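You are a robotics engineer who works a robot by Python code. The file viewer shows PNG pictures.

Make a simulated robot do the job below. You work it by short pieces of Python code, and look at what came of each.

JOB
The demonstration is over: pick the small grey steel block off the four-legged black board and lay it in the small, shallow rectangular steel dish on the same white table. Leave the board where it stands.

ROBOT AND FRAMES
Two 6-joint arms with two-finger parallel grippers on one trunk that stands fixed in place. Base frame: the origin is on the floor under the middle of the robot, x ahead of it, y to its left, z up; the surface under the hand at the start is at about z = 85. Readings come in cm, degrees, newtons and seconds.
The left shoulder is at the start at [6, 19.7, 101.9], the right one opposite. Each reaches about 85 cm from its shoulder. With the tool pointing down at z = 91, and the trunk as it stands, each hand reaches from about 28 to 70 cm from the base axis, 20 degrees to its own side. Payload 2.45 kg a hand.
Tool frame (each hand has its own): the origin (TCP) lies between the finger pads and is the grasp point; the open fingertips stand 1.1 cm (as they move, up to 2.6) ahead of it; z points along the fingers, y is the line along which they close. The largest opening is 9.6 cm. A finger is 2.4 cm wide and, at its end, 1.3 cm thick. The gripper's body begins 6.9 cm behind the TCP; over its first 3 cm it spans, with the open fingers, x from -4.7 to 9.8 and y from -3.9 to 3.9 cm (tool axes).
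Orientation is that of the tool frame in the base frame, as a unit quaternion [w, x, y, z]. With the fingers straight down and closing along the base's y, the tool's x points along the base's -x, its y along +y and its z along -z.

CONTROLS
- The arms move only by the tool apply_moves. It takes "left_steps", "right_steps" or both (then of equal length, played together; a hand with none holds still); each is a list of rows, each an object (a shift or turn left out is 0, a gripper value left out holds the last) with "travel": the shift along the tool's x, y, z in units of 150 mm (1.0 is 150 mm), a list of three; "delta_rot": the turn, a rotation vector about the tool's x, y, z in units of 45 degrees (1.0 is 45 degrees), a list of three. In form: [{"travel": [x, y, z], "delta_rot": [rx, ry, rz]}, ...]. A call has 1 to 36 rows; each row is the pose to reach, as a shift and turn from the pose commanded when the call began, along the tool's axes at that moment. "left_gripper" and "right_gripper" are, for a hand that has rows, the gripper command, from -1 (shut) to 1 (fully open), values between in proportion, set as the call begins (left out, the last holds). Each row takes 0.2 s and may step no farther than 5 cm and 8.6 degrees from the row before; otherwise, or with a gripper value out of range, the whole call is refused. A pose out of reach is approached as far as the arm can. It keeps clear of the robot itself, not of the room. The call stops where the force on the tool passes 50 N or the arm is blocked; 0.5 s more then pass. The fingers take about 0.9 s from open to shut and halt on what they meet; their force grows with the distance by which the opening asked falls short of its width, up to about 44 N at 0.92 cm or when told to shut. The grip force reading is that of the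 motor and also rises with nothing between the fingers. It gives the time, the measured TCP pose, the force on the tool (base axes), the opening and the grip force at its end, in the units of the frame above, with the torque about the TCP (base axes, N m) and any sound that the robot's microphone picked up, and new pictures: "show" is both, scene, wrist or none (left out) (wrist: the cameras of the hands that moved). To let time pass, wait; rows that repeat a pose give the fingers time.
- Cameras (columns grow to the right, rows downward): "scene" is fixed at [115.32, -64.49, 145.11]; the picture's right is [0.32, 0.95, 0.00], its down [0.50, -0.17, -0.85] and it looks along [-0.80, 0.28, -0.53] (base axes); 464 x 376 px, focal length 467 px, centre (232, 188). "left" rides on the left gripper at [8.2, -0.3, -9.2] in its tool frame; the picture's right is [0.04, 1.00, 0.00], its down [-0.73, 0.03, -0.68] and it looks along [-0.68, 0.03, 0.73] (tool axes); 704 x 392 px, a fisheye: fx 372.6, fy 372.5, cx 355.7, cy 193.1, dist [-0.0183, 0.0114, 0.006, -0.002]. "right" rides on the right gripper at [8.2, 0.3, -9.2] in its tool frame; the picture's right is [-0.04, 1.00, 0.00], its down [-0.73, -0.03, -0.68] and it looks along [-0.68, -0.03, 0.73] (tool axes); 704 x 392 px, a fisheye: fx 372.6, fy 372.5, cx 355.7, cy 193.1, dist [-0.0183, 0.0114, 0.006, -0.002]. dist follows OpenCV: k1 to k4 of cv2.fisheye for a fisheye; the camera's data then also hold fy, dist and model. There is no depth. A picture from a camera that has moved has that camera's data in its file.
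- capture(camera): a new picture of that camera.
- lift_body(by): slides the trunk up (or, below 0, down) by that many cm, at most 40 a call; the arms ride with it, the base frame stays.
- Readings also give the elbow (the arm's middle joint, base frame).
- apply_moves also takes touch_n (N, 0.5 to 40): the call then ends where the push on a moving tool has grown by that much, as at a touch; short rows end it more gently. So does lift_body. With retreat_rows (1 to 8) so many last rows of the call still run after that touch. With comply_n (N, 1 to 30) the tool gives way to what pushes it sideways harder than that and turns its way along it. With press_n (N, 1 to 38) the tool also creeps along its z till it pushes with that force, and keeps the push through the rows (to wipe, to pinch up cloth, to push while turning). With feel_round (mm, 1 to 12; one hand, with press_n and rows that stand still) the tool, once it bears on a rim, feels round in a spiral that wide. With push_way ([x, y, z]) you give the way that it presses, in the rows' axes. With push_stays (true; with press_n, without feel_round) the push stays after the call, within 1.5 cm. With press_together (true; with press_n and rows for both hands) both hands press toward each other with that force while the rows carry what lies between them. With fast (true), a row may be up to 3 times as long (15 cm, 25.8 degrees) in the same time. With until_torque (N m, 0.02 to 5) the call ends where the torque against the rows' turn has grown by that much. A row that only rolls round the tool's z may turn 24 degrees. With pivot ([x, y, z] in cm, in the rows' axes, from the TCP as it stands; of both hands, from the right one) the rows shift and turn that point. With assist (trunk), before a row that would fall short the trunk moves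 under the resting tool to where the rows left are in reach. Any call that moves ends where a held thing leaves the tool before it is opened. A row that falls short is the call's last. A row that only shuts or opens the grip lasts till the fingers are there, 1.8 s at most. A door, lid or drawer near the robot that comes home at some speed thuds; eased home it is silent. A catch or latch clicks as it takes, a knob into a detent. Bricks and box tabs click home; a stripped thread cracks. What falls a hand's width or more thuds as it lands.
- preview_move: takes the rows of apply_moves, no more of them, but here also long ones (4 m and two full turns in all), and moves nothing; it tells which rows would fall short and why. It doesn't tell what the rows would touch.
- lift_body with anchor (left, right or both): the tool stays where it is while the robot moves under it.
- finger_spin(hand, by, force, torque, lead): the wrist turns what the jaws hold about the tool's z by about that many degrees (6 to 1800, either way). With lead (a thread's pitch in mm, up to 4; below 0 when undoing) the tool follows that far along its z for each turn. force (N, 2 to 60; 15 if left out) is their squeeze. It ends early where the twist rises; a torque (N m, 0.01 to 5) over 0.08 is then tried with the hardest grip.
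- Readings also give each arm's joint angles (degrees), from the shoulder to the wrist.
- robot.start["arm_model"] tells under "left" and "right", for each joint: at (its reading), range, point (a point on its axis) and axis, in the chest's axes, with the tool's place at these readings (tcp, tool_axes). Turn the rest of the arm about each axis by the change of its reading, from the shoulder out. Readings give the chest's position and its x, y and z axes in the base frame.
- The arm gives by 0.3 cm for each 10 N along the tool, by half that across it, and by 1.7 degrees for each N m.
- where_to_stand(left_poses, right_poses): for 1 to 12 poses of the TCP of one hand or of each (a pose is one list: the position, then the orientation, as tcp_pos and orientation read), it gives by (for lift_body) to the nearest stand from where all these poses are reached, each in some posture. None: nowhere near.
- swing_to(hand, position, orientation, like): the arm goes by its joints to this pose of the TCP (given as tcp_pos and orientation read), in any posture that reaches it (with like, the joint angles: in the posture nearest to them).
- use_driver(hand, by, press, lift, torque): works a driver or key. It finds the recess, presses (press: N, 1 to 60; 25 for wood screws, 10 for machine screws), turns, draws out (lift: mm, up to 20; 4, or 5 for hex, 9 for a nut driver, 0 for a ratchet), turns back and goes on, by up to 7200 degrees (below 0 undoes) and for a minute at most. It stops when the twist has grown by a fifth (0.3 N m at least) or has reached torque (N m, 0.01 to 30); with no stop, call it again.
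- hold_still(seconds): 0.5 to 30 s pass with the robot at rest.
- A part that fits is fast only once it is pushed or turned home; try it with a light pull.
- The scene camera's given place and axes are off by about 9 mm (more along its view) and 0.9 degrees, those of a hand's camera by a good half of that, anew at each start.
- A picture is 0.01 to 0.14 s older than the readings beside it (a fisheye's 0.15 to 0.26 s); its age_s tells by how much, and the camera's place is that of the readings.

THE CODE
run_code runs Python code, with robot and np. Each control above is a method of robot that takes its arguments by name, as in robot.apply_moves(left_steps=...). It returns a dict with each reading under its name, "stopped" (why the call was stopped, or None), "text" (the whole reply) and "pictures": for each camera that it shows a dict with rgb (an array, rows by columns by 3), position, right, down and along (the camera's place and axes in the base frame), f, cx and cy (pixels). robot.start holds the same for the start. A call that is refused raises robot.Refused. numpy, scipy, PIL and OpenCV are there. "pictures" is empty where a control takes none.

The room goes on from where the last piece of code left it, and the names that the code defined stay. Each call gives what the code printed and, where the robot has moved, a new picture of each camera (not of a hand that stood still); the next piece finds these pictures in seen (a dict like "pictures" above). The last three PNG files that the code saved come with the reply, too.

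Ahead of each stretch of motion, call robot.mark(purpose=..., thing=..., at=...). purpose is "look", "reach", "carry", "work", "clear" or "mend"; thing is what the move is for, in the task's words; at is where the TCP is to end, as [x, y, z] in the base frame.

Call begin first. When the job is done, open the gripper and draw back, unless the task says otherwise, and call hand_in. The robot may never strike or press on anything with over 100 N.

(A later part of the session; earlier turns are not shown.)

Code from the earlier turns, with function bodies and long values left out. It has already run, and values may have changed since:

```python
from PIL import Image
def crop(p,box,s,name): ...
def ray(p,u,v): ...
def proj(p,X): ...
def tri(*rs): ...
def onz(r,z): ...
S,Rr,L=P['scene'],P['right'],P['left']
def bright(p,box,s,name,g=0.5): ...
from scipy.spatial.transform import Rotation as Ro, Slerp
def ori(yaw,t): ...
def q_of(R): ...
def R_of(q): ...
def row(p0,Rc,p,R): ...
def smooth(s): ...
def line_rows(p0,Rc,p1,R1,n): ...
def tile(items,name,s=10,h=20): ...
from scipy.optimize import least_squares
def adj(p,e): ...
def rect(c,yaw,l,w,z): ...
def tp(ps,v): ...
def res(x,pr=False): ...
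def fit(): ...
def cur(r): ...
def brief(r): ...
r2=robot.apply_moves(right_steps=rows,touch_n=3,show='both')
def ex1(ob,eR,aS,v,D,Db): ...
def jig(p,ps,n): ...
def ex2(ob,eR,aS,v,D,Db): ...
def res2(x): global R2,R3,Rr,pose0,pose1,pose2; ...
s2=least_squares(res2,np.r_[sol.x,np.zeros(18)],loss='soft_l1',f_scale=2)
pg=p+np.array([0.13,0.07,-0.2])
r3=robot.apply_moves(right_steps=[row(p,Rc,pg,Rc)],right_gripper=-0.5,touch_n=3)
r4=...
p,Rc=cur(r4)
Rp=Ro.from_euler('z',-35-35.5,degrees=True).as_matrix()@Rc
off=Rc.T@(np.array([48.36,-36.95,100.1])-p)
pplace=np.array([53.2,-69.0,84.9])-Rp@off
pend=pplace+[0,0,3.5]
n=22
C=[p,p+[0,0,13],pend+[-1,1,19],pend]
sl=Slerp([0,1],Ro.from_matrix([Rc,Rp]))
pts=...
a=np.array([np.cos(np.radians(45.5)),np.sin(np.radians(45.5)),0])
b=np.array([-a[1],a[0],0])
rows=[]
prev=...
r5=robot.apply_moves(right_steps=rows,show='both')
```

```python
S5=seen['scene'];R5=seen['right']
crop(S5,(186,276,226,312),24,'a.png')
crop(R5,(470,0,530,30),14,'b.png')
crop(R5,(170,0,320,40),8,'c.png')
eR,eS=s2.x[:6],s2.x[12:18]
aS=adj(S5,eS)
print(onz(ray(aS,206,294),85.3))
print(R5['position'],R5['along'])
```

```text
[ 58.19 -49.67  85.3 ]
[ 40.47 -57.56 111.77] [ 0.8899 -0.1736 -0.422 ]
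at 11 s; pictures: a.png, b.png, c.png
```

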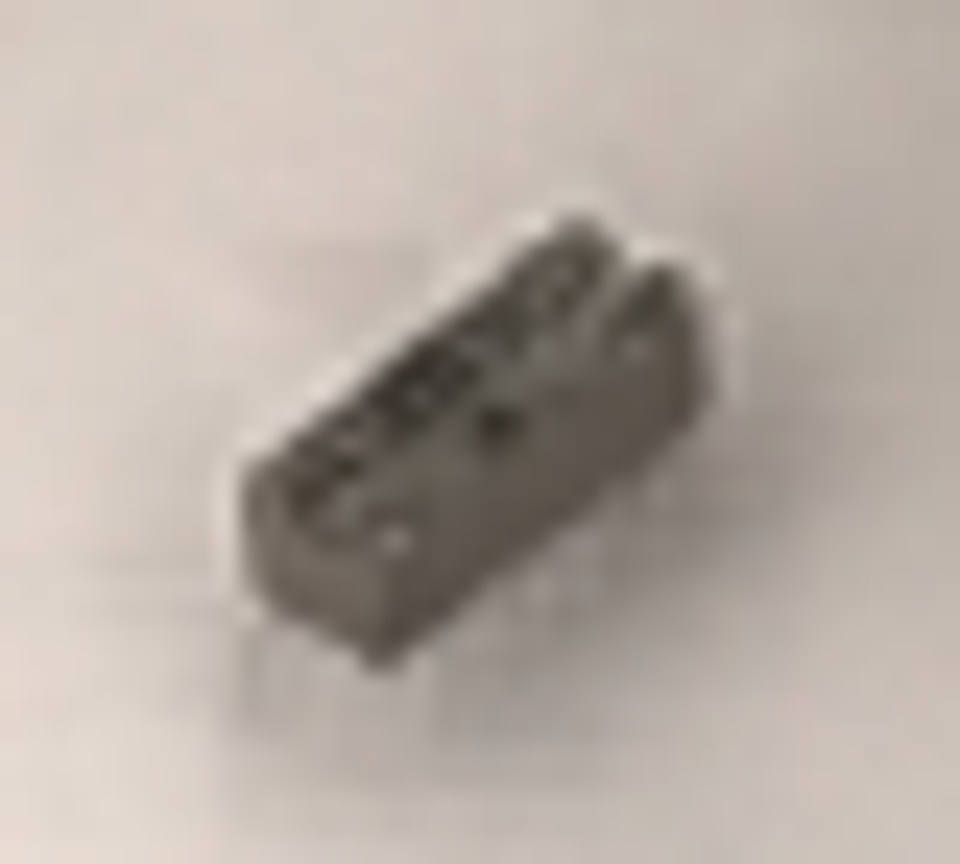

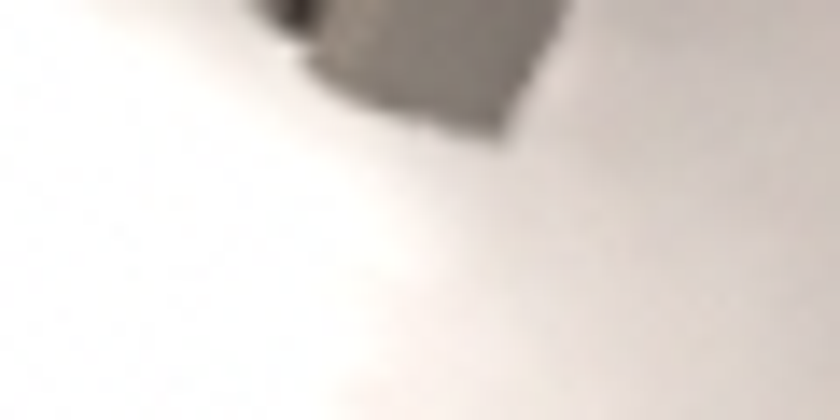

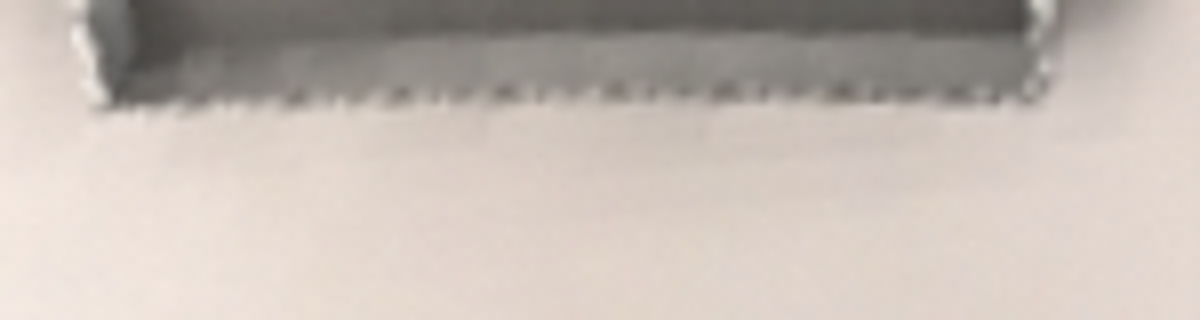

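```python
zt=84.6
def rb(x):
    top=rect(x[:2],x[2],3.71,1.39,zt+1.16);bot=rect(x[:2],x[2],3.71,1.39,zt)
    return np.concatenate([proj(aS,X)-uv for X,uv in [(top[3],(196,295.6)),(top[0],(210.2,284.8)),(top[1],(215,287.2)),(bot[2],(201.8,304.1)),(bot[1],(215.8,293.1)),(bot[3],(196.4,301))]])
sb=least_squares(rb,[58,-49.7,-55]);print(sb.x,sb.fun.round(1))
a5=adj(R5,eR)
print('hand cam',onz(ray(a5,505.7,10),zt+1.16),rect(sb.x[:2],sb.x[2],3.71,1.39,zt+1.16)[2])
print('dish',tri(ray(a5,182,13.8),ray(aS,54.8,317.8)),tri(ray(a5,301,13),ray(aS,115.5,317)))
d=np.abs(np.asarray(S5['rgb']).astype(int)-np.asarray(S['rgb']).astype(int)).max(2)
Image.fromarray(np.clip(d*3,0,255).astype('uint8')).resize((928,752)).save('a.png')
crop(S5,(70,0,310,215),5,'b.png')
am=robot.start['arm_model']['right'];ch=np.array(r5['chest position'])
def fk(q):
    M=np.eye(4);P_=[]
    for i in range(7):
        ax=np.array(am['axis'][i]);pt=np.array(am['point'][i]);P_.append(M[:3,:3]@pt+M[:3,3]+ch)
        Q=Ro.from_rotvec(ax*(q[i]-am['at'][i]),degrees=True).as_matrix();N=np.eye(4);N[:3,:3]=Q;N[:3,3]=pt-Q@pt;M=M@N
    return M[:3,:3]@np.array(am['tcp'])+M[:3,3]+ch,M[:3,:3]@np.array(am['tool_axes']).T,np.array(P_)
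def ik(p,R,q0):
    f=lambda q:np.r_[fk(q)[0]-p,Ro.from_matrix(fk(q)[1].T@R).as_rotvec()*20,q[2]]
    s=least_squares(f,q0);return s.x,s.cost
p,Rc=cur(r5)
for yaw,t in [(sb.x[2]+90,0),(sb.x[2]+90,5),(sb.x[2]+90,10),(sb.x[2]+180,0)]:
    R=ori(yaw,t);q=np.r_[sb.x[:2],zt+0.6]-R@[0,0,2.15]
    j,c=ik(q,R,r5['right_joint angles']);print(yaw,t,q.round(1),j.round(0),round(c,3),fk(j)[2][3:].round(1).tolist())
    print(robot.preview_move(right_steps=[row(p,Rc,q+[0,-1,4],R),row(p,Rc,q,R)])['text'])
```

```text
[ 58.11997054 -49.66310262 -58.79225611] [-0.1  0.3 -0.3 -0.4  0.6  0.7  0.1  0.2 -0.  -0.5 -0.2 -0.4]
hand cam [ 60.77 -48.86  85.76] [ 59.67555458 -50.88956431  85.76      ]
dish (array([ 55.23, -75.31,  85.55]), [0.01, 0.01]) (array([ 58.52, -65.64,  85.61]), [0.0, 0.0])
31.207743892573163 0 [ 58.1 -49.7  87.4] [ 26.  54.  -0.  42. -19.  76. -54.] 0.0 [[32.3, -37.6, 113.2], [40.8, -42.4, 114.2], [58.1, -49.7, 109.5], [58.1, -49.7, 102.5]]
every row is in reach
31.207743892573163 5 [ 58.  -49.8  87.3] [ 28.  50.  -0.  48. -14.  70. -56.] 0.0 [[30.9, -38.5, 114.8], [39.4, -43.4, 115.3], [56.3, -50.8, 109.4], [56.8, -50.4, 102.4]]
every row is in reach
31.207743892573163 10 [ 57.8 -49.9  87.3] [ 30.  48.  -0.  54.  -9.  64. -59.] 0.0 [[29.6, -39.2, 116.0], [38.0, -44.3, 116.0], [54.5, -51.9, 109.1], [55.5, -51.2, 102.2]]
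every row is in reach
121.20774389257316 0 [ 58.1 -49.7  87.4] [  26.   54.    0.   42.  -19.   76. -144.] 0.0 [[32.3, -37.6, 113.2], [40.8, -42.4, 114.2], [58.1, -49.7, 109.5], [58.1, -49.7, 102.5]]
every row is in reach
at 11 s; pictures: scene, a.png, b.png
```

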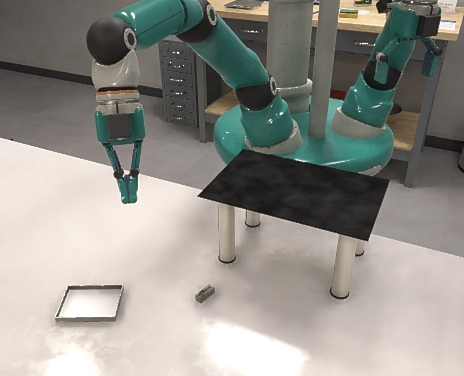

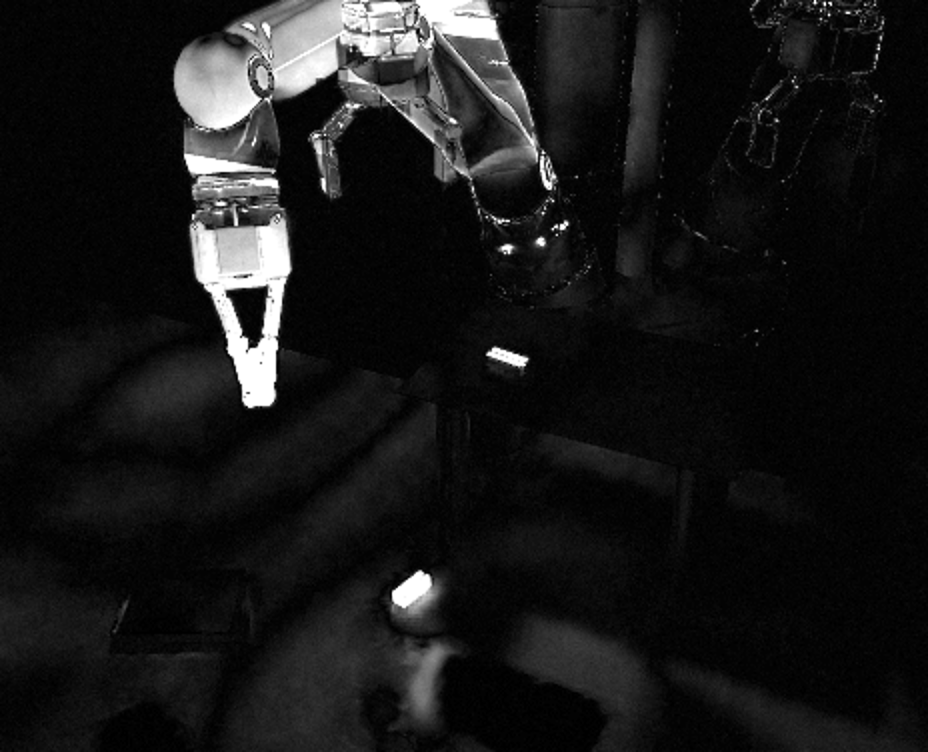

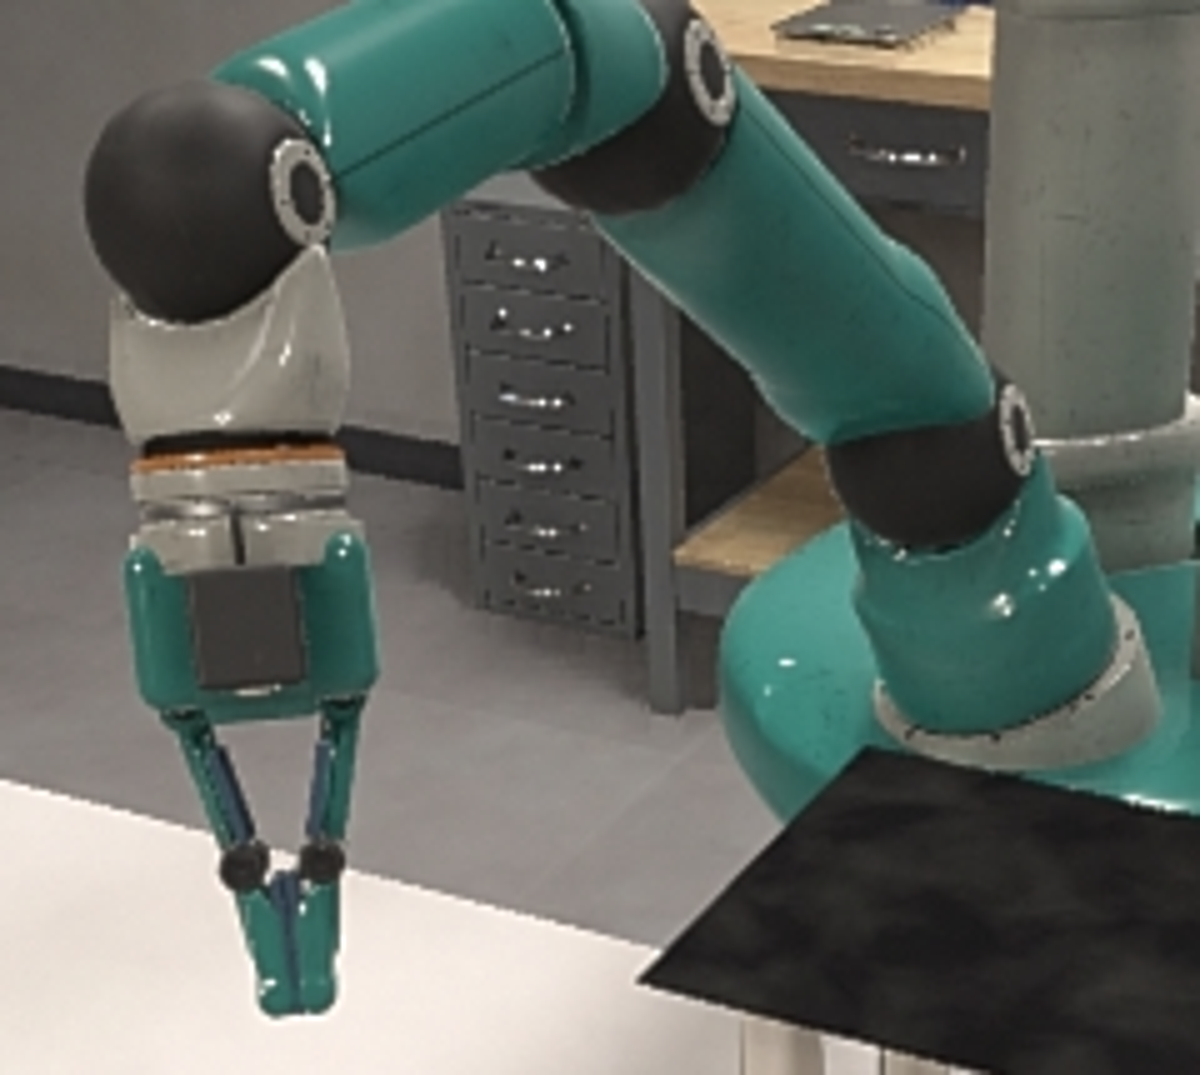

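```python
c1=robot.capture(camera='scene');c2=robot.capture(camera='right')
S6=c1['pictures']['scene'];R6=c2['pictures']['right']
print(c2['text'])
crop(S6,(186,276,226,312),24,'a.png')
crop(R6,(440,0,540,40),10,'b.png')
crop(R6,(0,0,704,392),2,'c.png')
print(R6['position'],R6['along'])
```

```text
taken
[ 40.46 -57.55 111.78] [ 0.8896 -0.1736 -0.4225]
at 11 s; pictures: a.png, b.png, c.png
```

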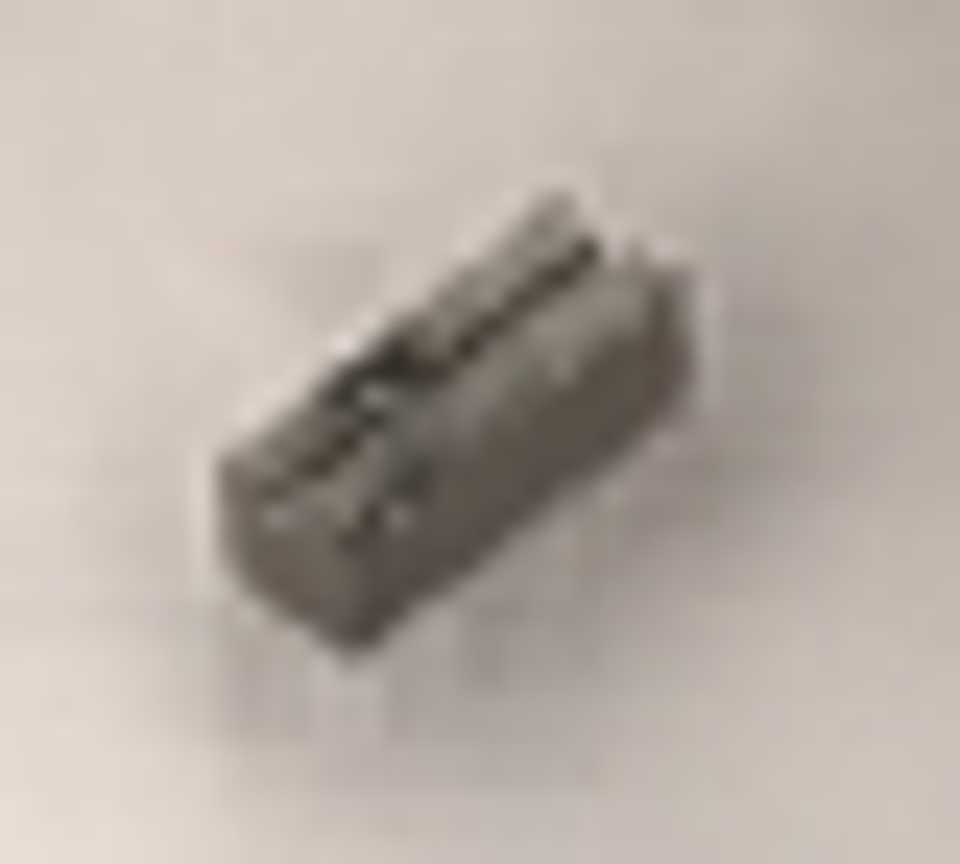

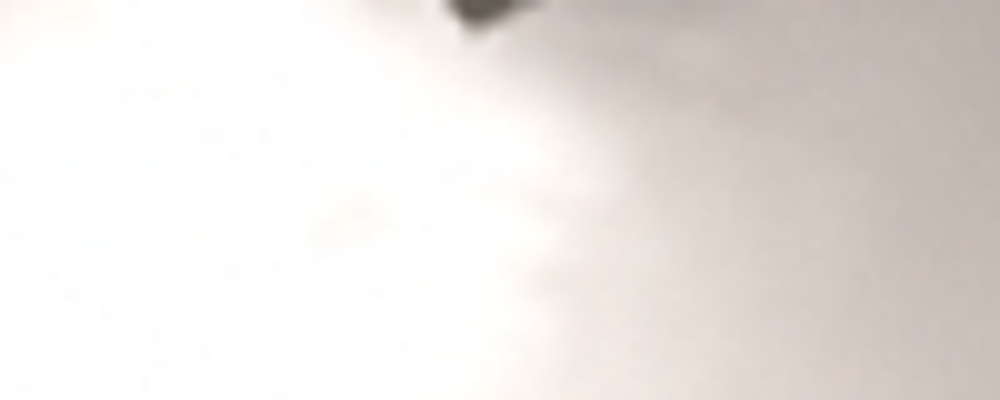

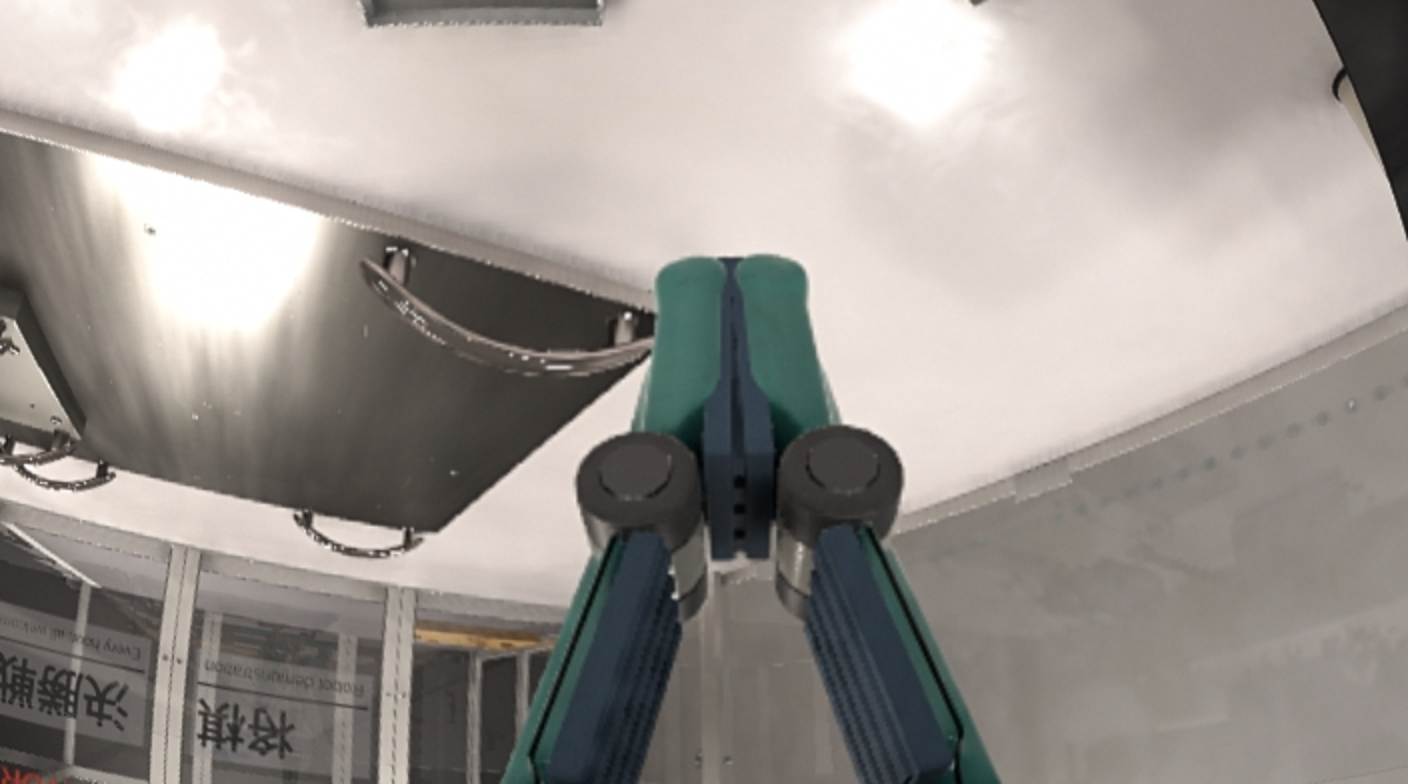

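```python
def rb(x):
    top=rect(x[:2],x[2],3.71,1.39,zt+1.16);bot=rect(x[:2],x[2],3.71,1.39,zt)
    return np.concatenate([proj(aS,X)-(np.array(uv)/24+[186,276]) for X,uv in [(top[3],(215,460)),(top[0],(555,190)),(top[1],(690,265)),(bot[2],(355,665)),(bot[1],(695,385)),(bot[3],(222,575))]])
sb=least_squares(rb,[58,-49.7,-55]);print(sb.x,sb.fun.round(1))
print('hand cam',onz(ray(adj(R6,eR),487.5,3.7),zt+1.16),rect(sb.x[:2],sb.x[2],3.71,1.39,zt+1.16)[2])
pts=np.array([[x,y,z] for x in(-4.7,0,4) for y in(-4.3,0,4.3) for z in np.arange(-6.9,-27,-1)]+[[x,y,z] for x in(7,11) for y in(-3.9,0,3.9) for z in np.arange(-6.9,-15,-1)]+[[x,y,z] for x in(-1.6,1.6) for y in(-5.3,5.3) for z in np.arange(-6,2.7,1)])
ba=np.array([np.cos(np.radians(45.5)),np.sin(np.radians(45.5)),0]);bb=np.array([-ba[1],ba[0],0])
def clear(q,R):
    W=q+pts@R.T-np.array([52.1,-30.1,100.0])
    return np.linalg.norm(np.maximum(0,np.c_[abs(W@ba)-15.1,abs(W@bb)-10,abs(W[:,2])-0.3]),axis=1).min()
def bez(p,Rc,C,R1,n,t0=0,t1=1):
    sl=Slerp([0,1],Ro.from_matrix([Rc,R1]));rows=[];cl=[]
    for i in range(n):
        s=smooth((i+1)/n)
        q=(1-s)**3*C[0]+3*s*(1-s)**2*C[1]+3*s*s*(1-s)*C[2]+s**3*C[3]
        R=sl(smooth(np.clip(((i+1)/n-t0)/(t1-t0),0,1))).as_matrix()
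        rows.append(row(p,Rc,q,R));cl.append(round(float(clear(q,R)),1))
    return rows,cl
p,Rc=cur(r5)
Rg2=ori(sb.x[2]+90,3);pg2=np.r_[sb.x[:2],zt+0.6]-Rg2@[0.1,0,2.1]
ppre=pg2+[0.1,-0.2,3.8]
rows,cl=bez(p,Rc,[p,p+[4,1,-3],ppre+[0,-2,6],ppre],Rg2,13,0,0.9)
print(pg2,cl)
pv=robot.preview_move(right_steps=rows)['text'];print(pv)
if min(cl)>2.5 and 'every row' in pv and np.abs(sb.fun).max()<1.5:
    robot.mark(purpose='mend',thing='small grey steel block',at=[float(a) for a in pg2])
    r6=robot.apply_moves(right_steps=rows,right_gripper=0.12,show='both');brief(r6)
```

```text
[ 57.91153638 -49.76848784 -59.34351188] [-0.   0.  -0.  -0.1  0.   0.3  0.1 -0.1 -0.  -0.1 -0.  -0. ]
hand cam [ 59.98 -50.49  85.76] [ 59.45524854 -51.00985917  85.76      ]
[ 57.90289737 -49.77360844  87.30235562] [7.7, 7.5, 7.1, 6.6, 6.0, 5.3, 4.6, 4.0, 3.5, 3.1, 3.0, 2.8, 2.7]
every row is in reach
stopped: None
time: 13.9
right_tcp_pos: [57.87, -50.02, 91.07]
right_orientation: [0.025, -0.264, 0.964, 0.004]
right_force: [0.7, -0.2, -0.1]
right_moment: [0.02, -0.01, 0.0]
right_finger_gap: 5.38
right_finger_force: 0.0
right_joint angles: [26.2, 49.9, 0.0, 42.1, -15.9, 77.5, -55.3]
right_elbow: [31.19, -37.83, 115.09]
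right joints allow a turn about the tool's z of: [220.0, -110.0]
trunk travel left (down, up): [-49.4, 9.6]
at 14 s; pictures: scene, right
```

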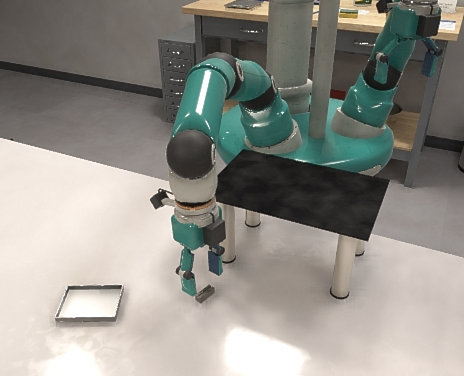

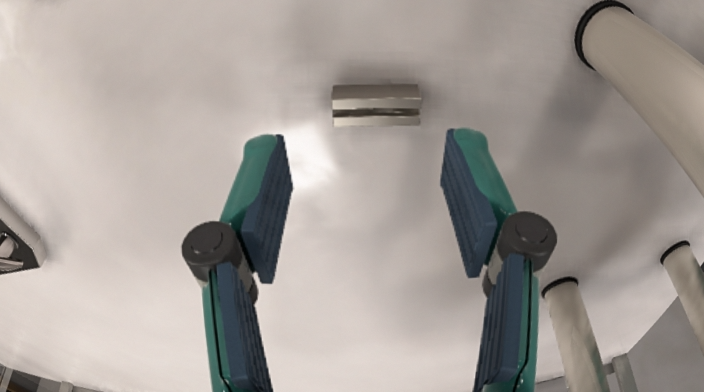

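```python
R7=seen['right'];S7=seen['scene']
crop(R7,(320,70,440,140),10,'a.png')
crop(S7,(165,235,245,315),11,'b.png')
```

```text
at 14 s; pictures: a.png, b.png
```

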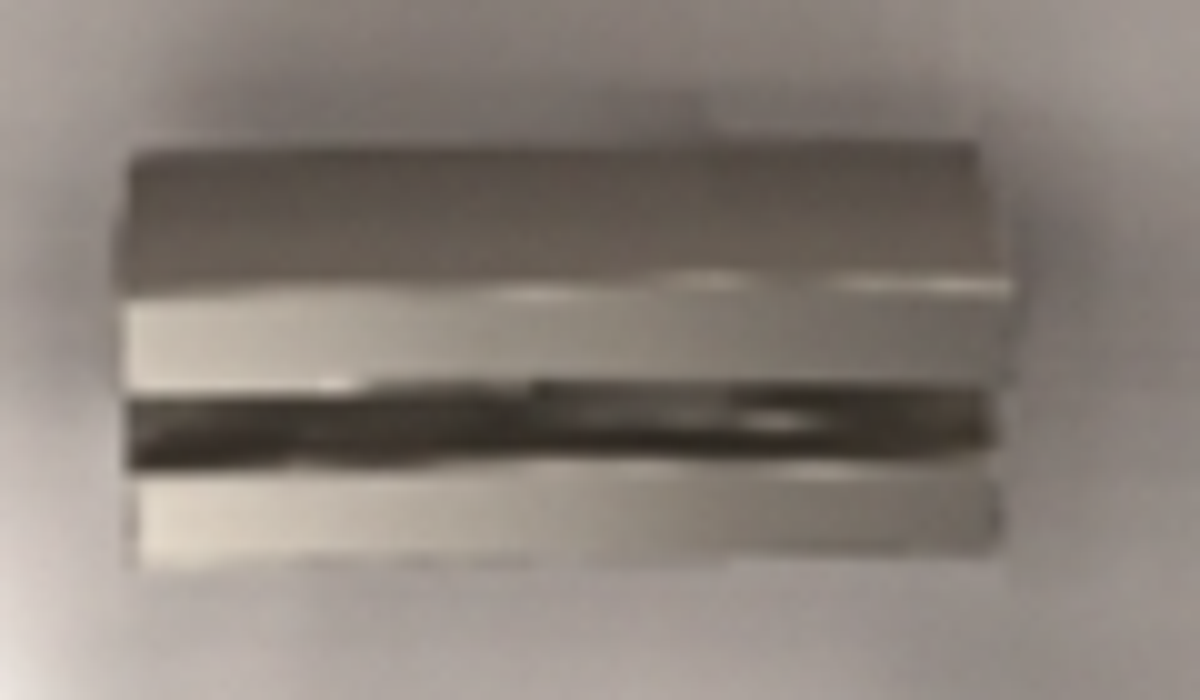

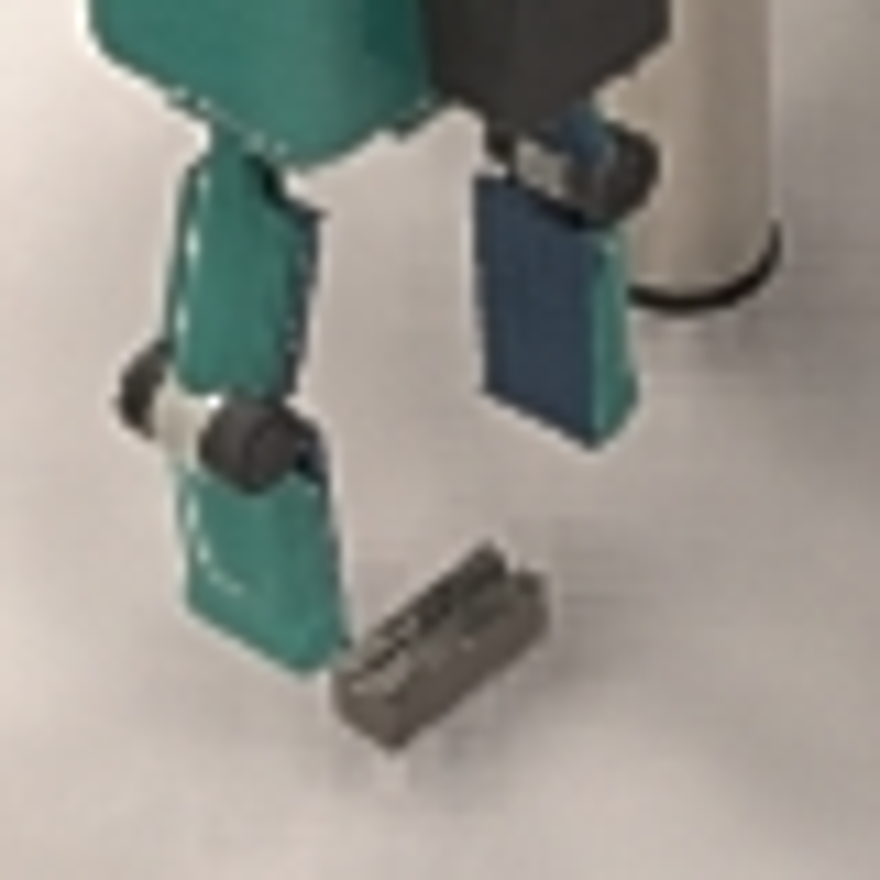

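```python
a7=adj(R7,eR);ps6=cur(r6)
for tipz in (2.4,2.5,2.6):
    print(tipz,proj(a7,tp(ps6,[1.25,-2.69,tipz])).round(1),proj(a7,tp(ps6,[1.25,2.69,tipz])).round(1),proj(aS,tp(ps6,[1.25,2.69,tipz])).round(1),proj(aS,tp(ps6,[-1.25,2.69,tipz])).round(1))
print('seen S',165+482/11,235+392/11,165+588/11,235+450/11)
sh=np.mean([np.array([165+482/11,235+392/11])-proj(aS,tp(ps6,[1.25,2.69,2.5])),np.array([165+588/11,235+450/11])-proj(aS,tp(ps6,[-1.25,2.69,2.5]))],0);print(sh)
def rb2(x):
    top=rect(x[:2],x[2],x[4],x[5],x[3]+x[6]);bot=rect(x[:2],x[2],x[4],x[5],x[3])
    o=[proj(aS,X)+sh-(np.array(uv)/24+[186,276]) for X,uv in [(top[3],(215,460)),(top[0],(555,190)),(top[1],(690,265)),(bot[2],(355,665)),(bot[1],(695,385)),(bot[3],(222,575))]]
    o+=[proj(a7,X)-(np.array(uv)/10+[320,70]) for X,uv in [(top[3],(113,298)),(top[0],(1017,277)),(top[1],(1000,555)),(top[2],(128,572)),(bot[3],(130,152)),(bot[0],(980,140))]]
    return np.concatenate(o)
s3=least_squares(rb2,[58,-49.7,-59,84.6,3.7,1.4,1.16]);print(s3.x.round(2),s3.fun.round(1))
```

```text
2.4 [288.8 134.4] [449.  129.6] [208.5 268.9] [218.9 274.5]
2.5 [289.2 132.8] [448.4 128. ] [208.6 269.3] [218.9 274.9]
2.6 [289.6 131.2] [447.9 126.4] [208.6 269.7] [218.9 275.3]
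seen S 208.8181818181818 270.6363636363636 218.45454545454544 275.9090909090909
[-0.09519743  1.17085687]
[ 57.67 -49.73 -59.72  84.59   3.64   1.36   1.2 ] [-0.1 -0.  -0.3  0.2 -0.4  0.5 -0.1 -0.  -0.5  0.3 -0.1  0.1 -0.2 -0.2
  0.4  0.3 -0.2  0.   0.6  0.  -0.3  0.2  0.1 -0.1]
at 14 s; pictures: none, as the robot has not moved
```

```python
p,Rc=cur(r6)
Rg2=ori(-59.7+90,2)
pg2=np.array([57.72,-49.72,87.25])
zs=[90.7,90.2,89.7,89.2,88.7,88.25,87.9,87.65,87.45,87.3,87.17,87.05,86.93,86.81,86.7,86.6]
rows=[]
sl=Slerp([0,1],Ro.from_matrix([Rc,Rg2]))
for i,z in enumerate(zs):
    s=min(1,(i+1)/4)
    rows.append(row(p,Rc,np.r_[p[:2]+(pg2-p)[:2]*s,z],sl(s).as_matrix()))
print(clear(pg2,Rg2))
robot.mark(purpose='mend',thing='small grey steel block',at=[float(a) for a in pg2])
r7=robot.apply_moves(right_steps=rows,right_gripper=0.03,touch_n=2.5,show='both');brief(r7)
crop(r7['pictures']['right'],(230,80,510,260),4,'a.png')
crop(r7['pictures']['scene'],(165,245,245,325),11,'b.png')
```

```text
2.330108507349087
stopped: stopped in row 12 (right hand): the force on the tool changed by as much as was asked; the commanded pose now lies on the row's line, as far along as the tool got
time: 16.8
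right_tcp_pos: [57.78, -49.82, 87.47]
right_orientation: [0.014, -0.264, 0.964, 0.007]
right_force: [-0.8, -0.1, 1.6]
right_moment: [-0.03, 0.04, -0.04]
right_finger_gap: 4.98
right_finger_force: 0.1
right_joint angles: [26.9, 52.3, 0.0, 44.4, -16.9, 73.8, -54.3]
right_elbow: [31.77, -37.75, 114.01]
right joints allow a turn about the tool's z of: [220.0, -110.0]
trunk travel left (down, up): [-49.4, 9.6]
stopped in row 12 (right hand): the force on the tool changed by as much as was asked; the commanded pose now lies on the row's line, as far along as the tool got
at 17 s; pictures: scene, right, a.png, b.png
```

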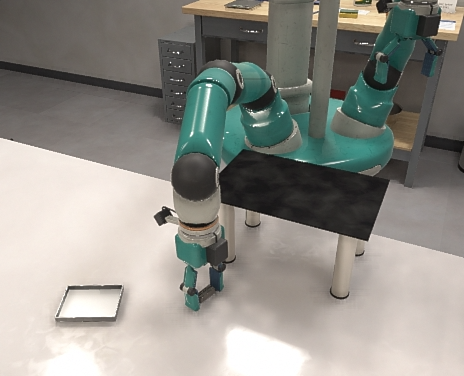

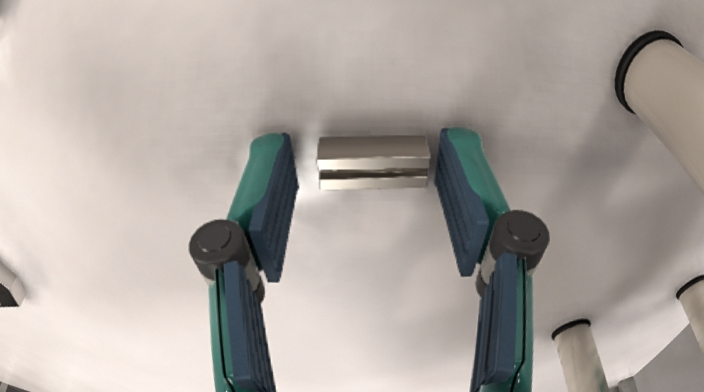

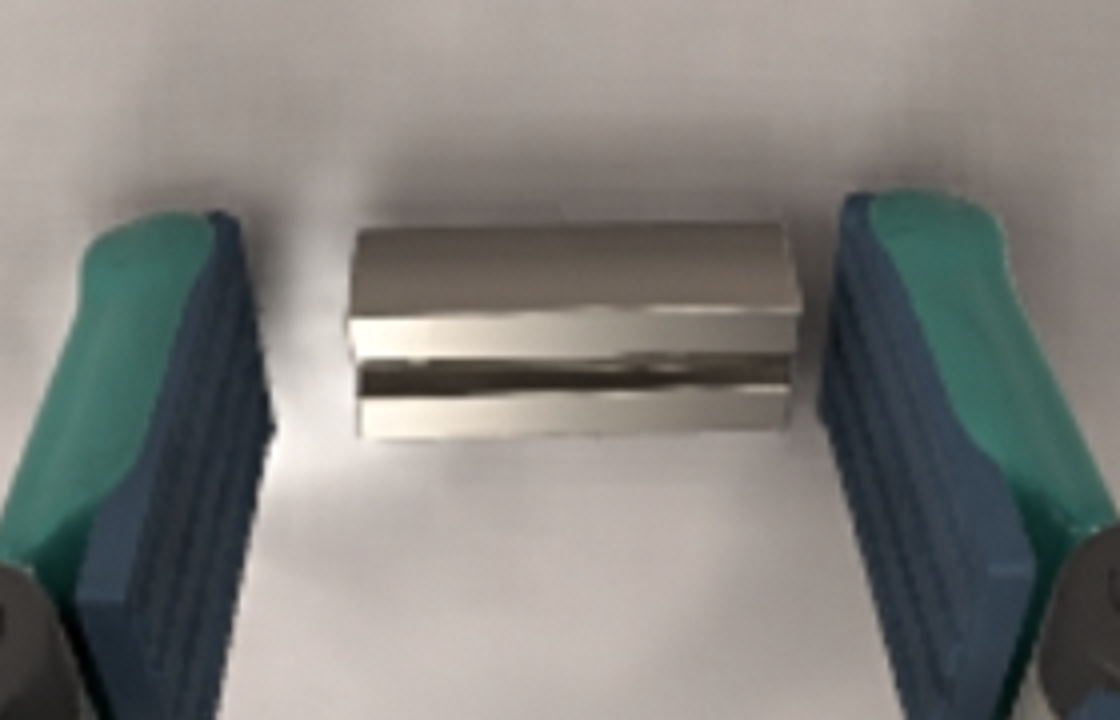

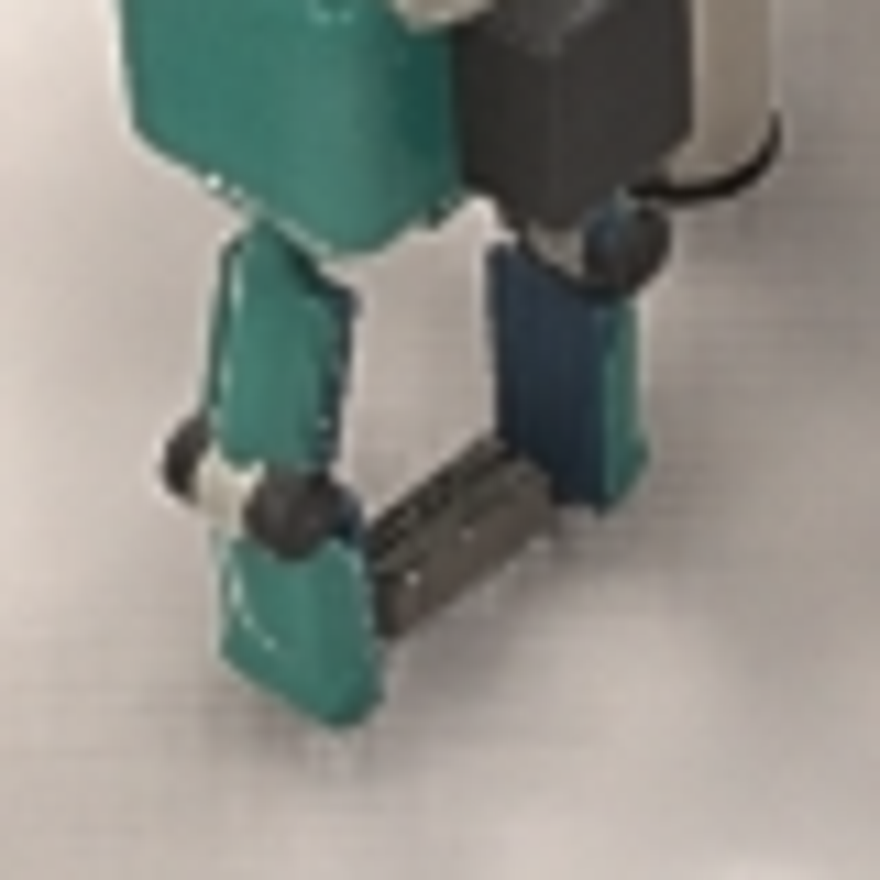

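```python
p,Rc=cur(r7)
pg2=p+Rc@[0.2,0.22,0]+[0,0,0.14]
robot.mark(purpose='mend',thing='small grey steel block',at=[float(a) for a in pg2])
r8=robot.apply_moves(right_steps=[row(p,Rc,pg2,Rc)]);brief(r8)
r9=robot.apply_moves(right_steps=[{'travel':[0,0,0]}],right_gripper=-0.39,show='both');brief(r9)
crop(r9['pictures']['right'],(230,80,510,260),4,'a.png')
```

```text
stopped: None
time: 17.4
right_tcp_pos: [57.51, -49.68, 87.57]
right_orientation: [0.014, -0.264, 0.964, 0.007]
right_force: [-0.5, 0.3, 0.0]
right_moment: [0.02, -0.01, 0.0]
right_finger_gap: 4.98
right_finger_force: 0.0
right_joint angles: [26.9, 51.0, 0.0, 46.6, -16.9, 72.9, -54.0]
right_elbow: [30.9, -38.03, 114.62]
right joints allow a turn about the tool's z of: [220.0, -110.0]
trunk travel left (down, up): [-49.4, 9.6]
stopped: None
time: 18.1
right_tcp_pos: [57.56, -49.6, 87.58]
right_orientation: [0.014, -0.264, 0.964, 0.007]
right_force: [-1.1, 0.0, 0.4]
right_mean force: [-0.01, 0.2, -0.02]
right_moment: [0.05, 0.03, -0.01]
right_finger_gap: 3.6
right_finger_force: 28.4
right_joint angles: [26.8, 51.2, 0.0, 46.4, -16.9, 73.0, -54.0]
right_elbow: [31.25, -37.99, 114.59]
right joints allow a turn about the tool's z of: [220.0, -110.0]
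trunk travel left (down, up): [-49.4, 9.6]
at 18 s; pictures: scene, right, a.png
```

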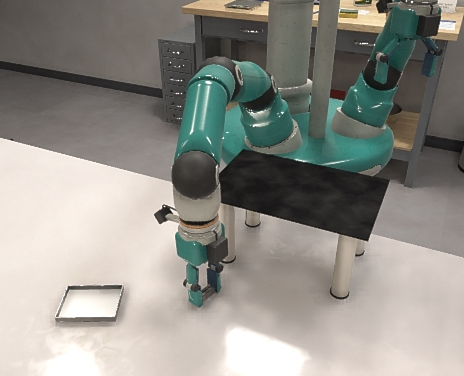

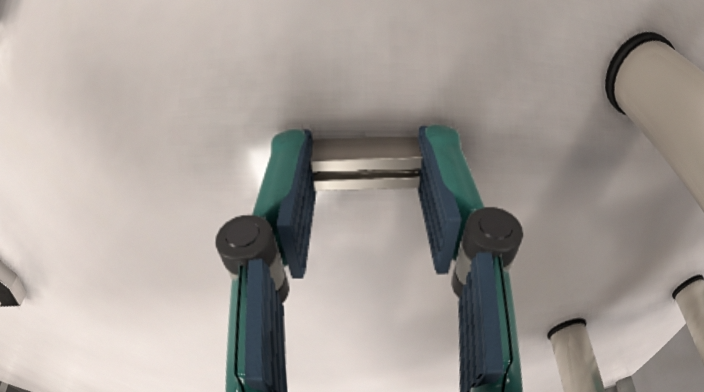

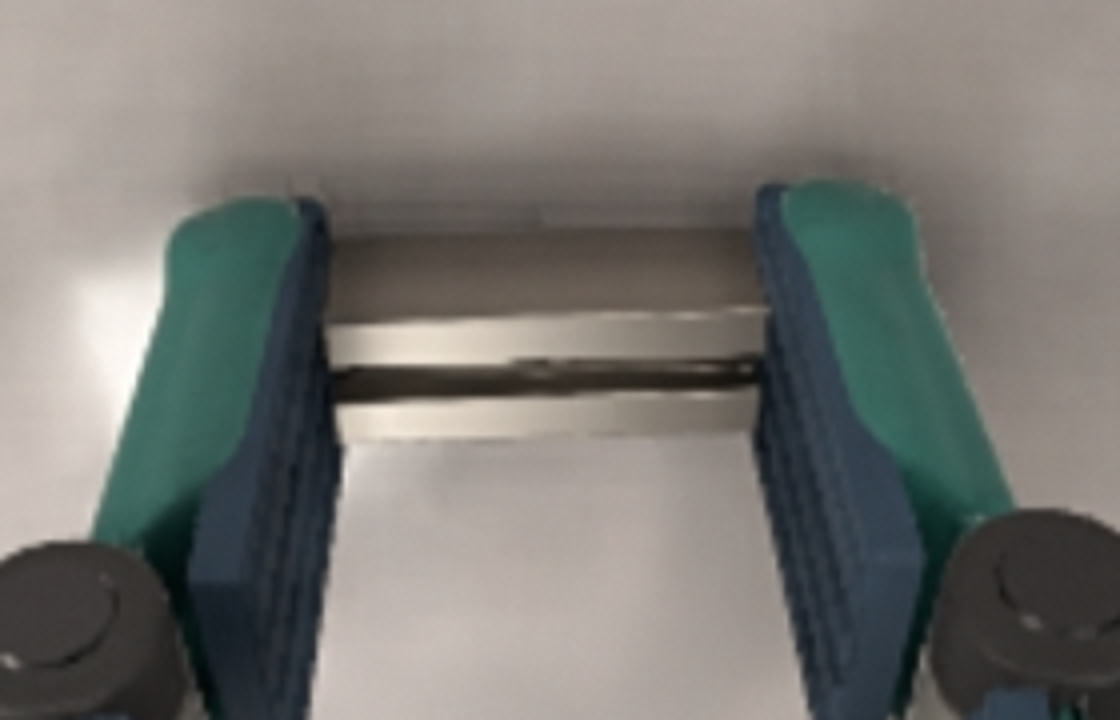

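```python
p,Rc=cur(r9)
for yaw,t in [(-30,16),(-30,17),(-30,18),(-30,19),(-25,18),(-25,19)]:
    Rp=ori(yaw,t);pplace=np.array([53.15,-68.95,85.5])-Rp@[0.1,0,2.55]
    pend=pplace+[0,0,2.2]
    rows,cl=bez(p,Rc,[p,p+[0.3,-1,6],pend+[0,2,4.5],pend],Rp,19,0.12,0.92)
    j,c=ik(pend,Rp,r9['right_joint angles'])
    print(yaw,t,pplace.round(2),min(cl),j.round(0),round(c,3),robot.preview_move(right_steps=rows+[row(p,Rc,pplace-[0,0,0.4],Rp)])['text'])
```

```text
-30 16 [ 52.62 -68.65  87.98] 2.3 [ 44.  61.   0.  13. -10.  77. -17.] 0.0 every row is in reach
-30 17 [ 52.59 -68.63  87.97] 2.3 [ 44.  55.   0.  26. -10.  69. -16.] 0.0 every row is in reach
-30 18 [ 52.55 -68.6   87.96] 2.3 [ 44.  52.  -0.  32. -10.  65. -15.] 0.0 every row is in reach
-30 19 [ 52.51 -68.58  87.94] 2.3 [ 44.  50.  -0.  36.  -9.  62. -15.] 0.0 every row is in reach
-25 18 [ 52.52 -68.66  87.96] 2.3 [ 45.  53.  -0.  29.  -8.  67. -22.] 0.0 every row is in reach
-25 19 [ 52.48 -68.64  87.94] 2.3 [ 45.  51.  -0.  33.  -7.  63. -22.] 0.0 every row is in reach
at 18 s; pictures: scene
```

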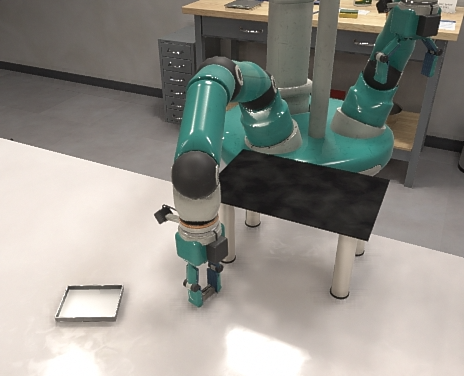

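```python
Rp=ori(-30,18);pplace=np.array([53.15,-68.95,85.5])-Rp@[0.1,0,2.55]
pend=pplace+[0,0,2.2]
rows,cl=bez(p,Rc,[p,p+[0.3,-1,6],pend+[0,2,4.5],pend],Rp,19,0.12,0.92)
print(cl)
robot.mark(purpose='carry',thing='small grey steel block',at=[float(a) for a in pplace])
r10=robot.apply_moves(right_steps=rows,show='both');brief(r10)
crop(r10['pictures']['right'],(150,0,590,260),3,'a.png')
crop(r10['pictures']['scene'],(30,230,160,340),7,'b.png')
```

```text
[2.3, 2.4, 2.6, 2.7, 2.9, 3.2, 3.7, 4.7, 5.9, 7.3, 8.8, 10.1, 11.1, 11.7, 12.0, 12.0, 12.0, 12.1, 12.1]
stopped: None
time: 22.3
right_tcp_pos: [52.43, -68.59, 90.11]
right_orientation: [0.155, 0.258, 0.953, -0.039]
right_force: [-0.4, -0.3, -0.3]
right_moment: [0.0, 0.03, -0.01]
right_finger_gap: 3.6
right_finger_force: 27.9
right_joint angles: [44.5, 51.3, 0.0, 33.2, -9.2, 63.7, -15.3]
right_elbow: [26.37, -44.74, 111.86]
right joints allow a turn about the tool's z of: [180.0, -150.0]
trunk travel left (down, up): [-49.4, 9.6]
at 22 s; pictures: scene, right, a.png, b.png
```

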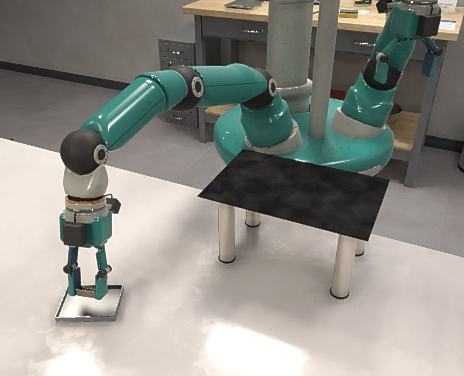

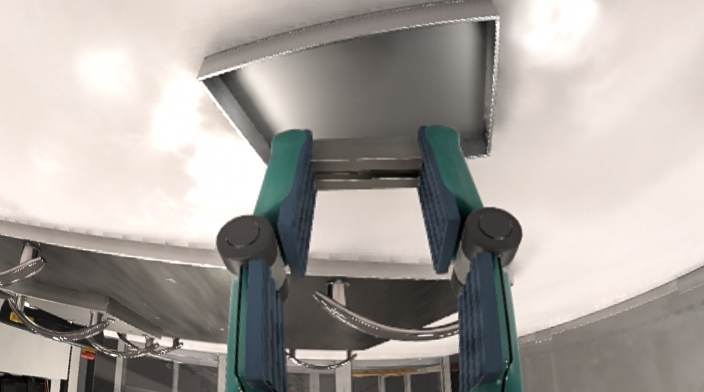

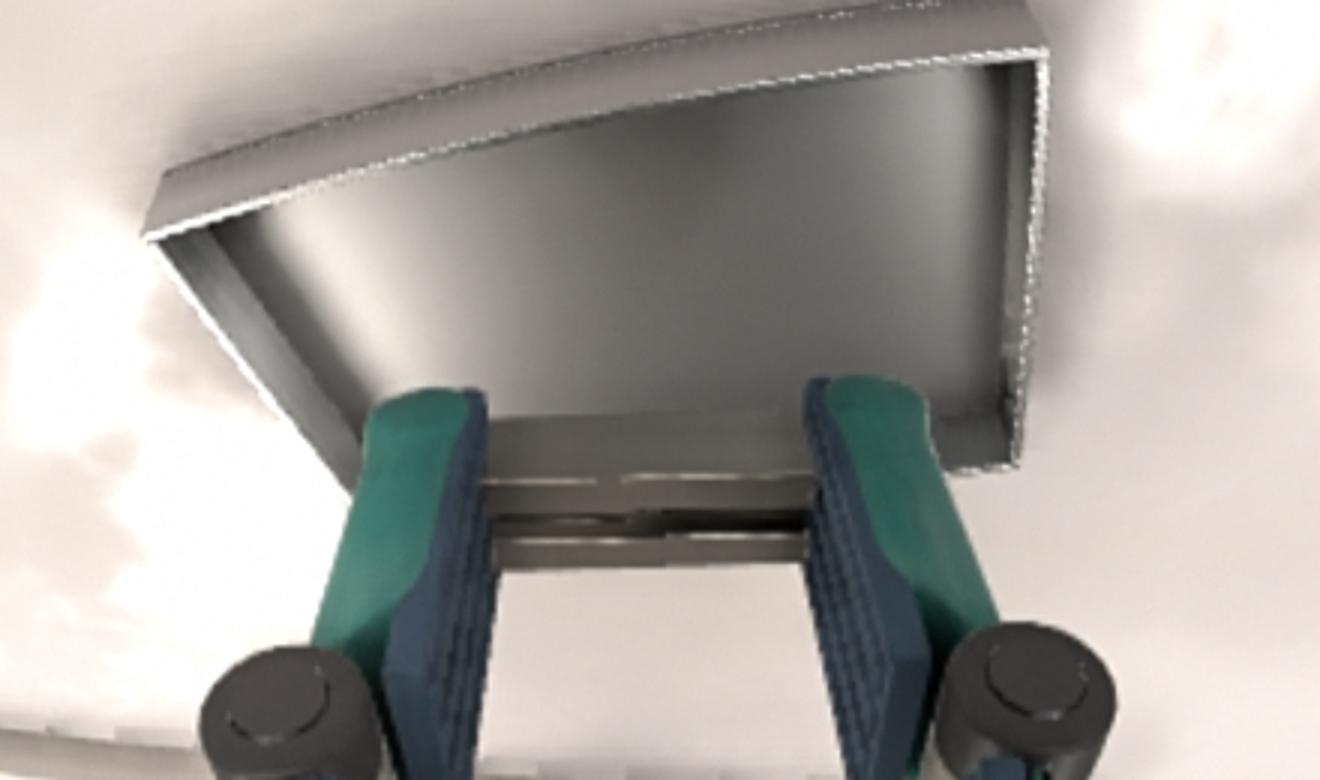

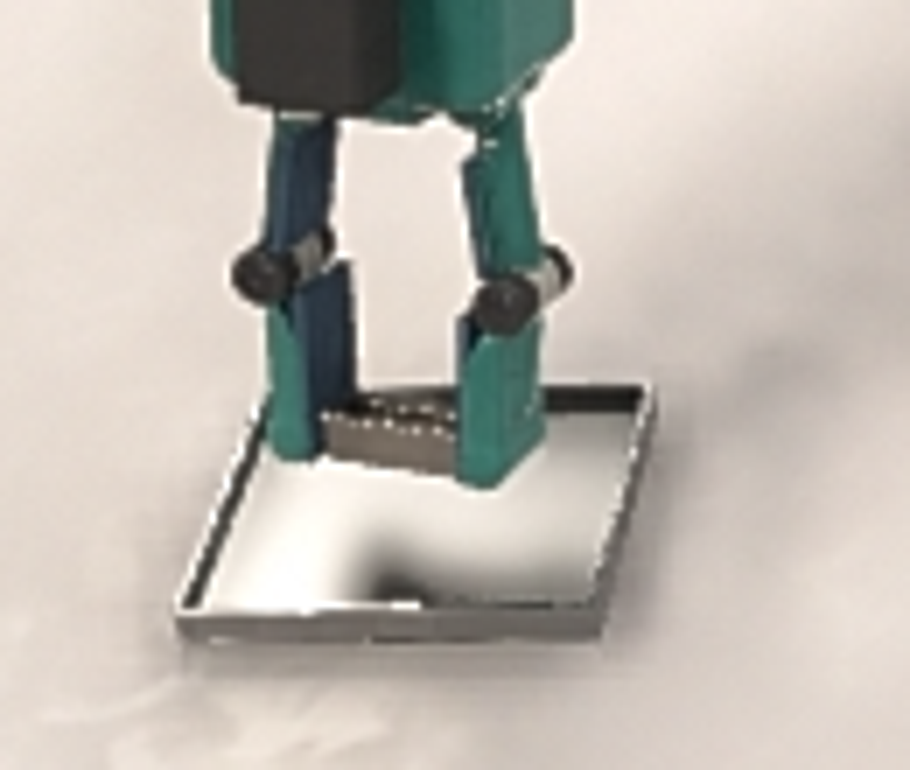

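```python
a10=adj(seen['right'],eR)
cs=[tri(ray(a10,*u),ray(aS,*w)) for u,w in [((197,79),(67.3,285.3)),((499.7,15.7),(123.3,284.5)),((490.3,156),(115.5,317))]]
dc=(cs[0][0]+cs[2][0])/2
p,Rc=cur(r10);bc=tp((p,Rc),[0.1,0,2.55])
print(cs,dc,bc)
dxy=(dc-bc)[:2]
if np.linalg.norm(dxy)<0.7:
    zs=[89.7,89.25,88.85,88.55,88.35,88.2,88.08,87.96,87.84,87.72,87.6,87.48,87.36]
    rows=[row(p,Rc,np.r_[p[:2]+dxy*0.7*min(1,(i+1)/3),z],Rc) for i,z in enumerate(zs)]
    print(robot.preview_move(right_steps=rows)['text'])
    robot.mark(purpose='carry',thing='small grey steel block',at=[float(a) for a in np.r_[p[:2]+dxy*0.7,88.0]])
    r11=robot.apply_moves(right_steps=rows,touch_n=2.5,show='both');brief(r11)
    crop(r11['pictures']['right'],(150,0,590,260),3,'a.png')
    crop(r11['pictures']['scene'],(30,230,160,340),7,'b.png')
```

```text
[(array([ 47.86, -72.94,  85.5 ]), [0.04, 0.04]), (array([ 51.09, -63.2 ,  85.55]), [0.09, 0.09]), (array([ 58.47, -65.61,  85.55]), [0.04, 0.04])] [ 53.165 -69.275  85.525] [ 53.04991845 -68.93542471  87.65869772]
every row is in reach
stopped: stopped in row 10 (right hand): the force on the tool changed by as much as was asked; the commanded pose now lies on the row's line, as far along as the tool got
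time: 24.8
right_tcp_pos: [52.49, -68.93, 87.99]
right_orientation: [0.155, 0.258, 0.953, -0.04]
right_force: [-1.1, 0.3, 1.0]
right_moment: [-0.05, 0.05, 0.0]
right_finger_gap: 3.6
right_finger_force: 28.3
right_joint angles: [45.1, 53.0, 0.0, 33.6, -9.1, 61.5, -15.7]
right_elbow: [26.3, -45.01, 111.25]
right joints allow a turn about the tool's z of: [180.0, -150.0]
trunk travel left (down, up): [-49.4, 9.6]
stopped in row 10 (right hand): the force on the tool changed by as much as was asked; the commanded pose now lies on the row's line, as far along as the tool got
at 25 s; pictures: scene, right, a.png, b.png
```

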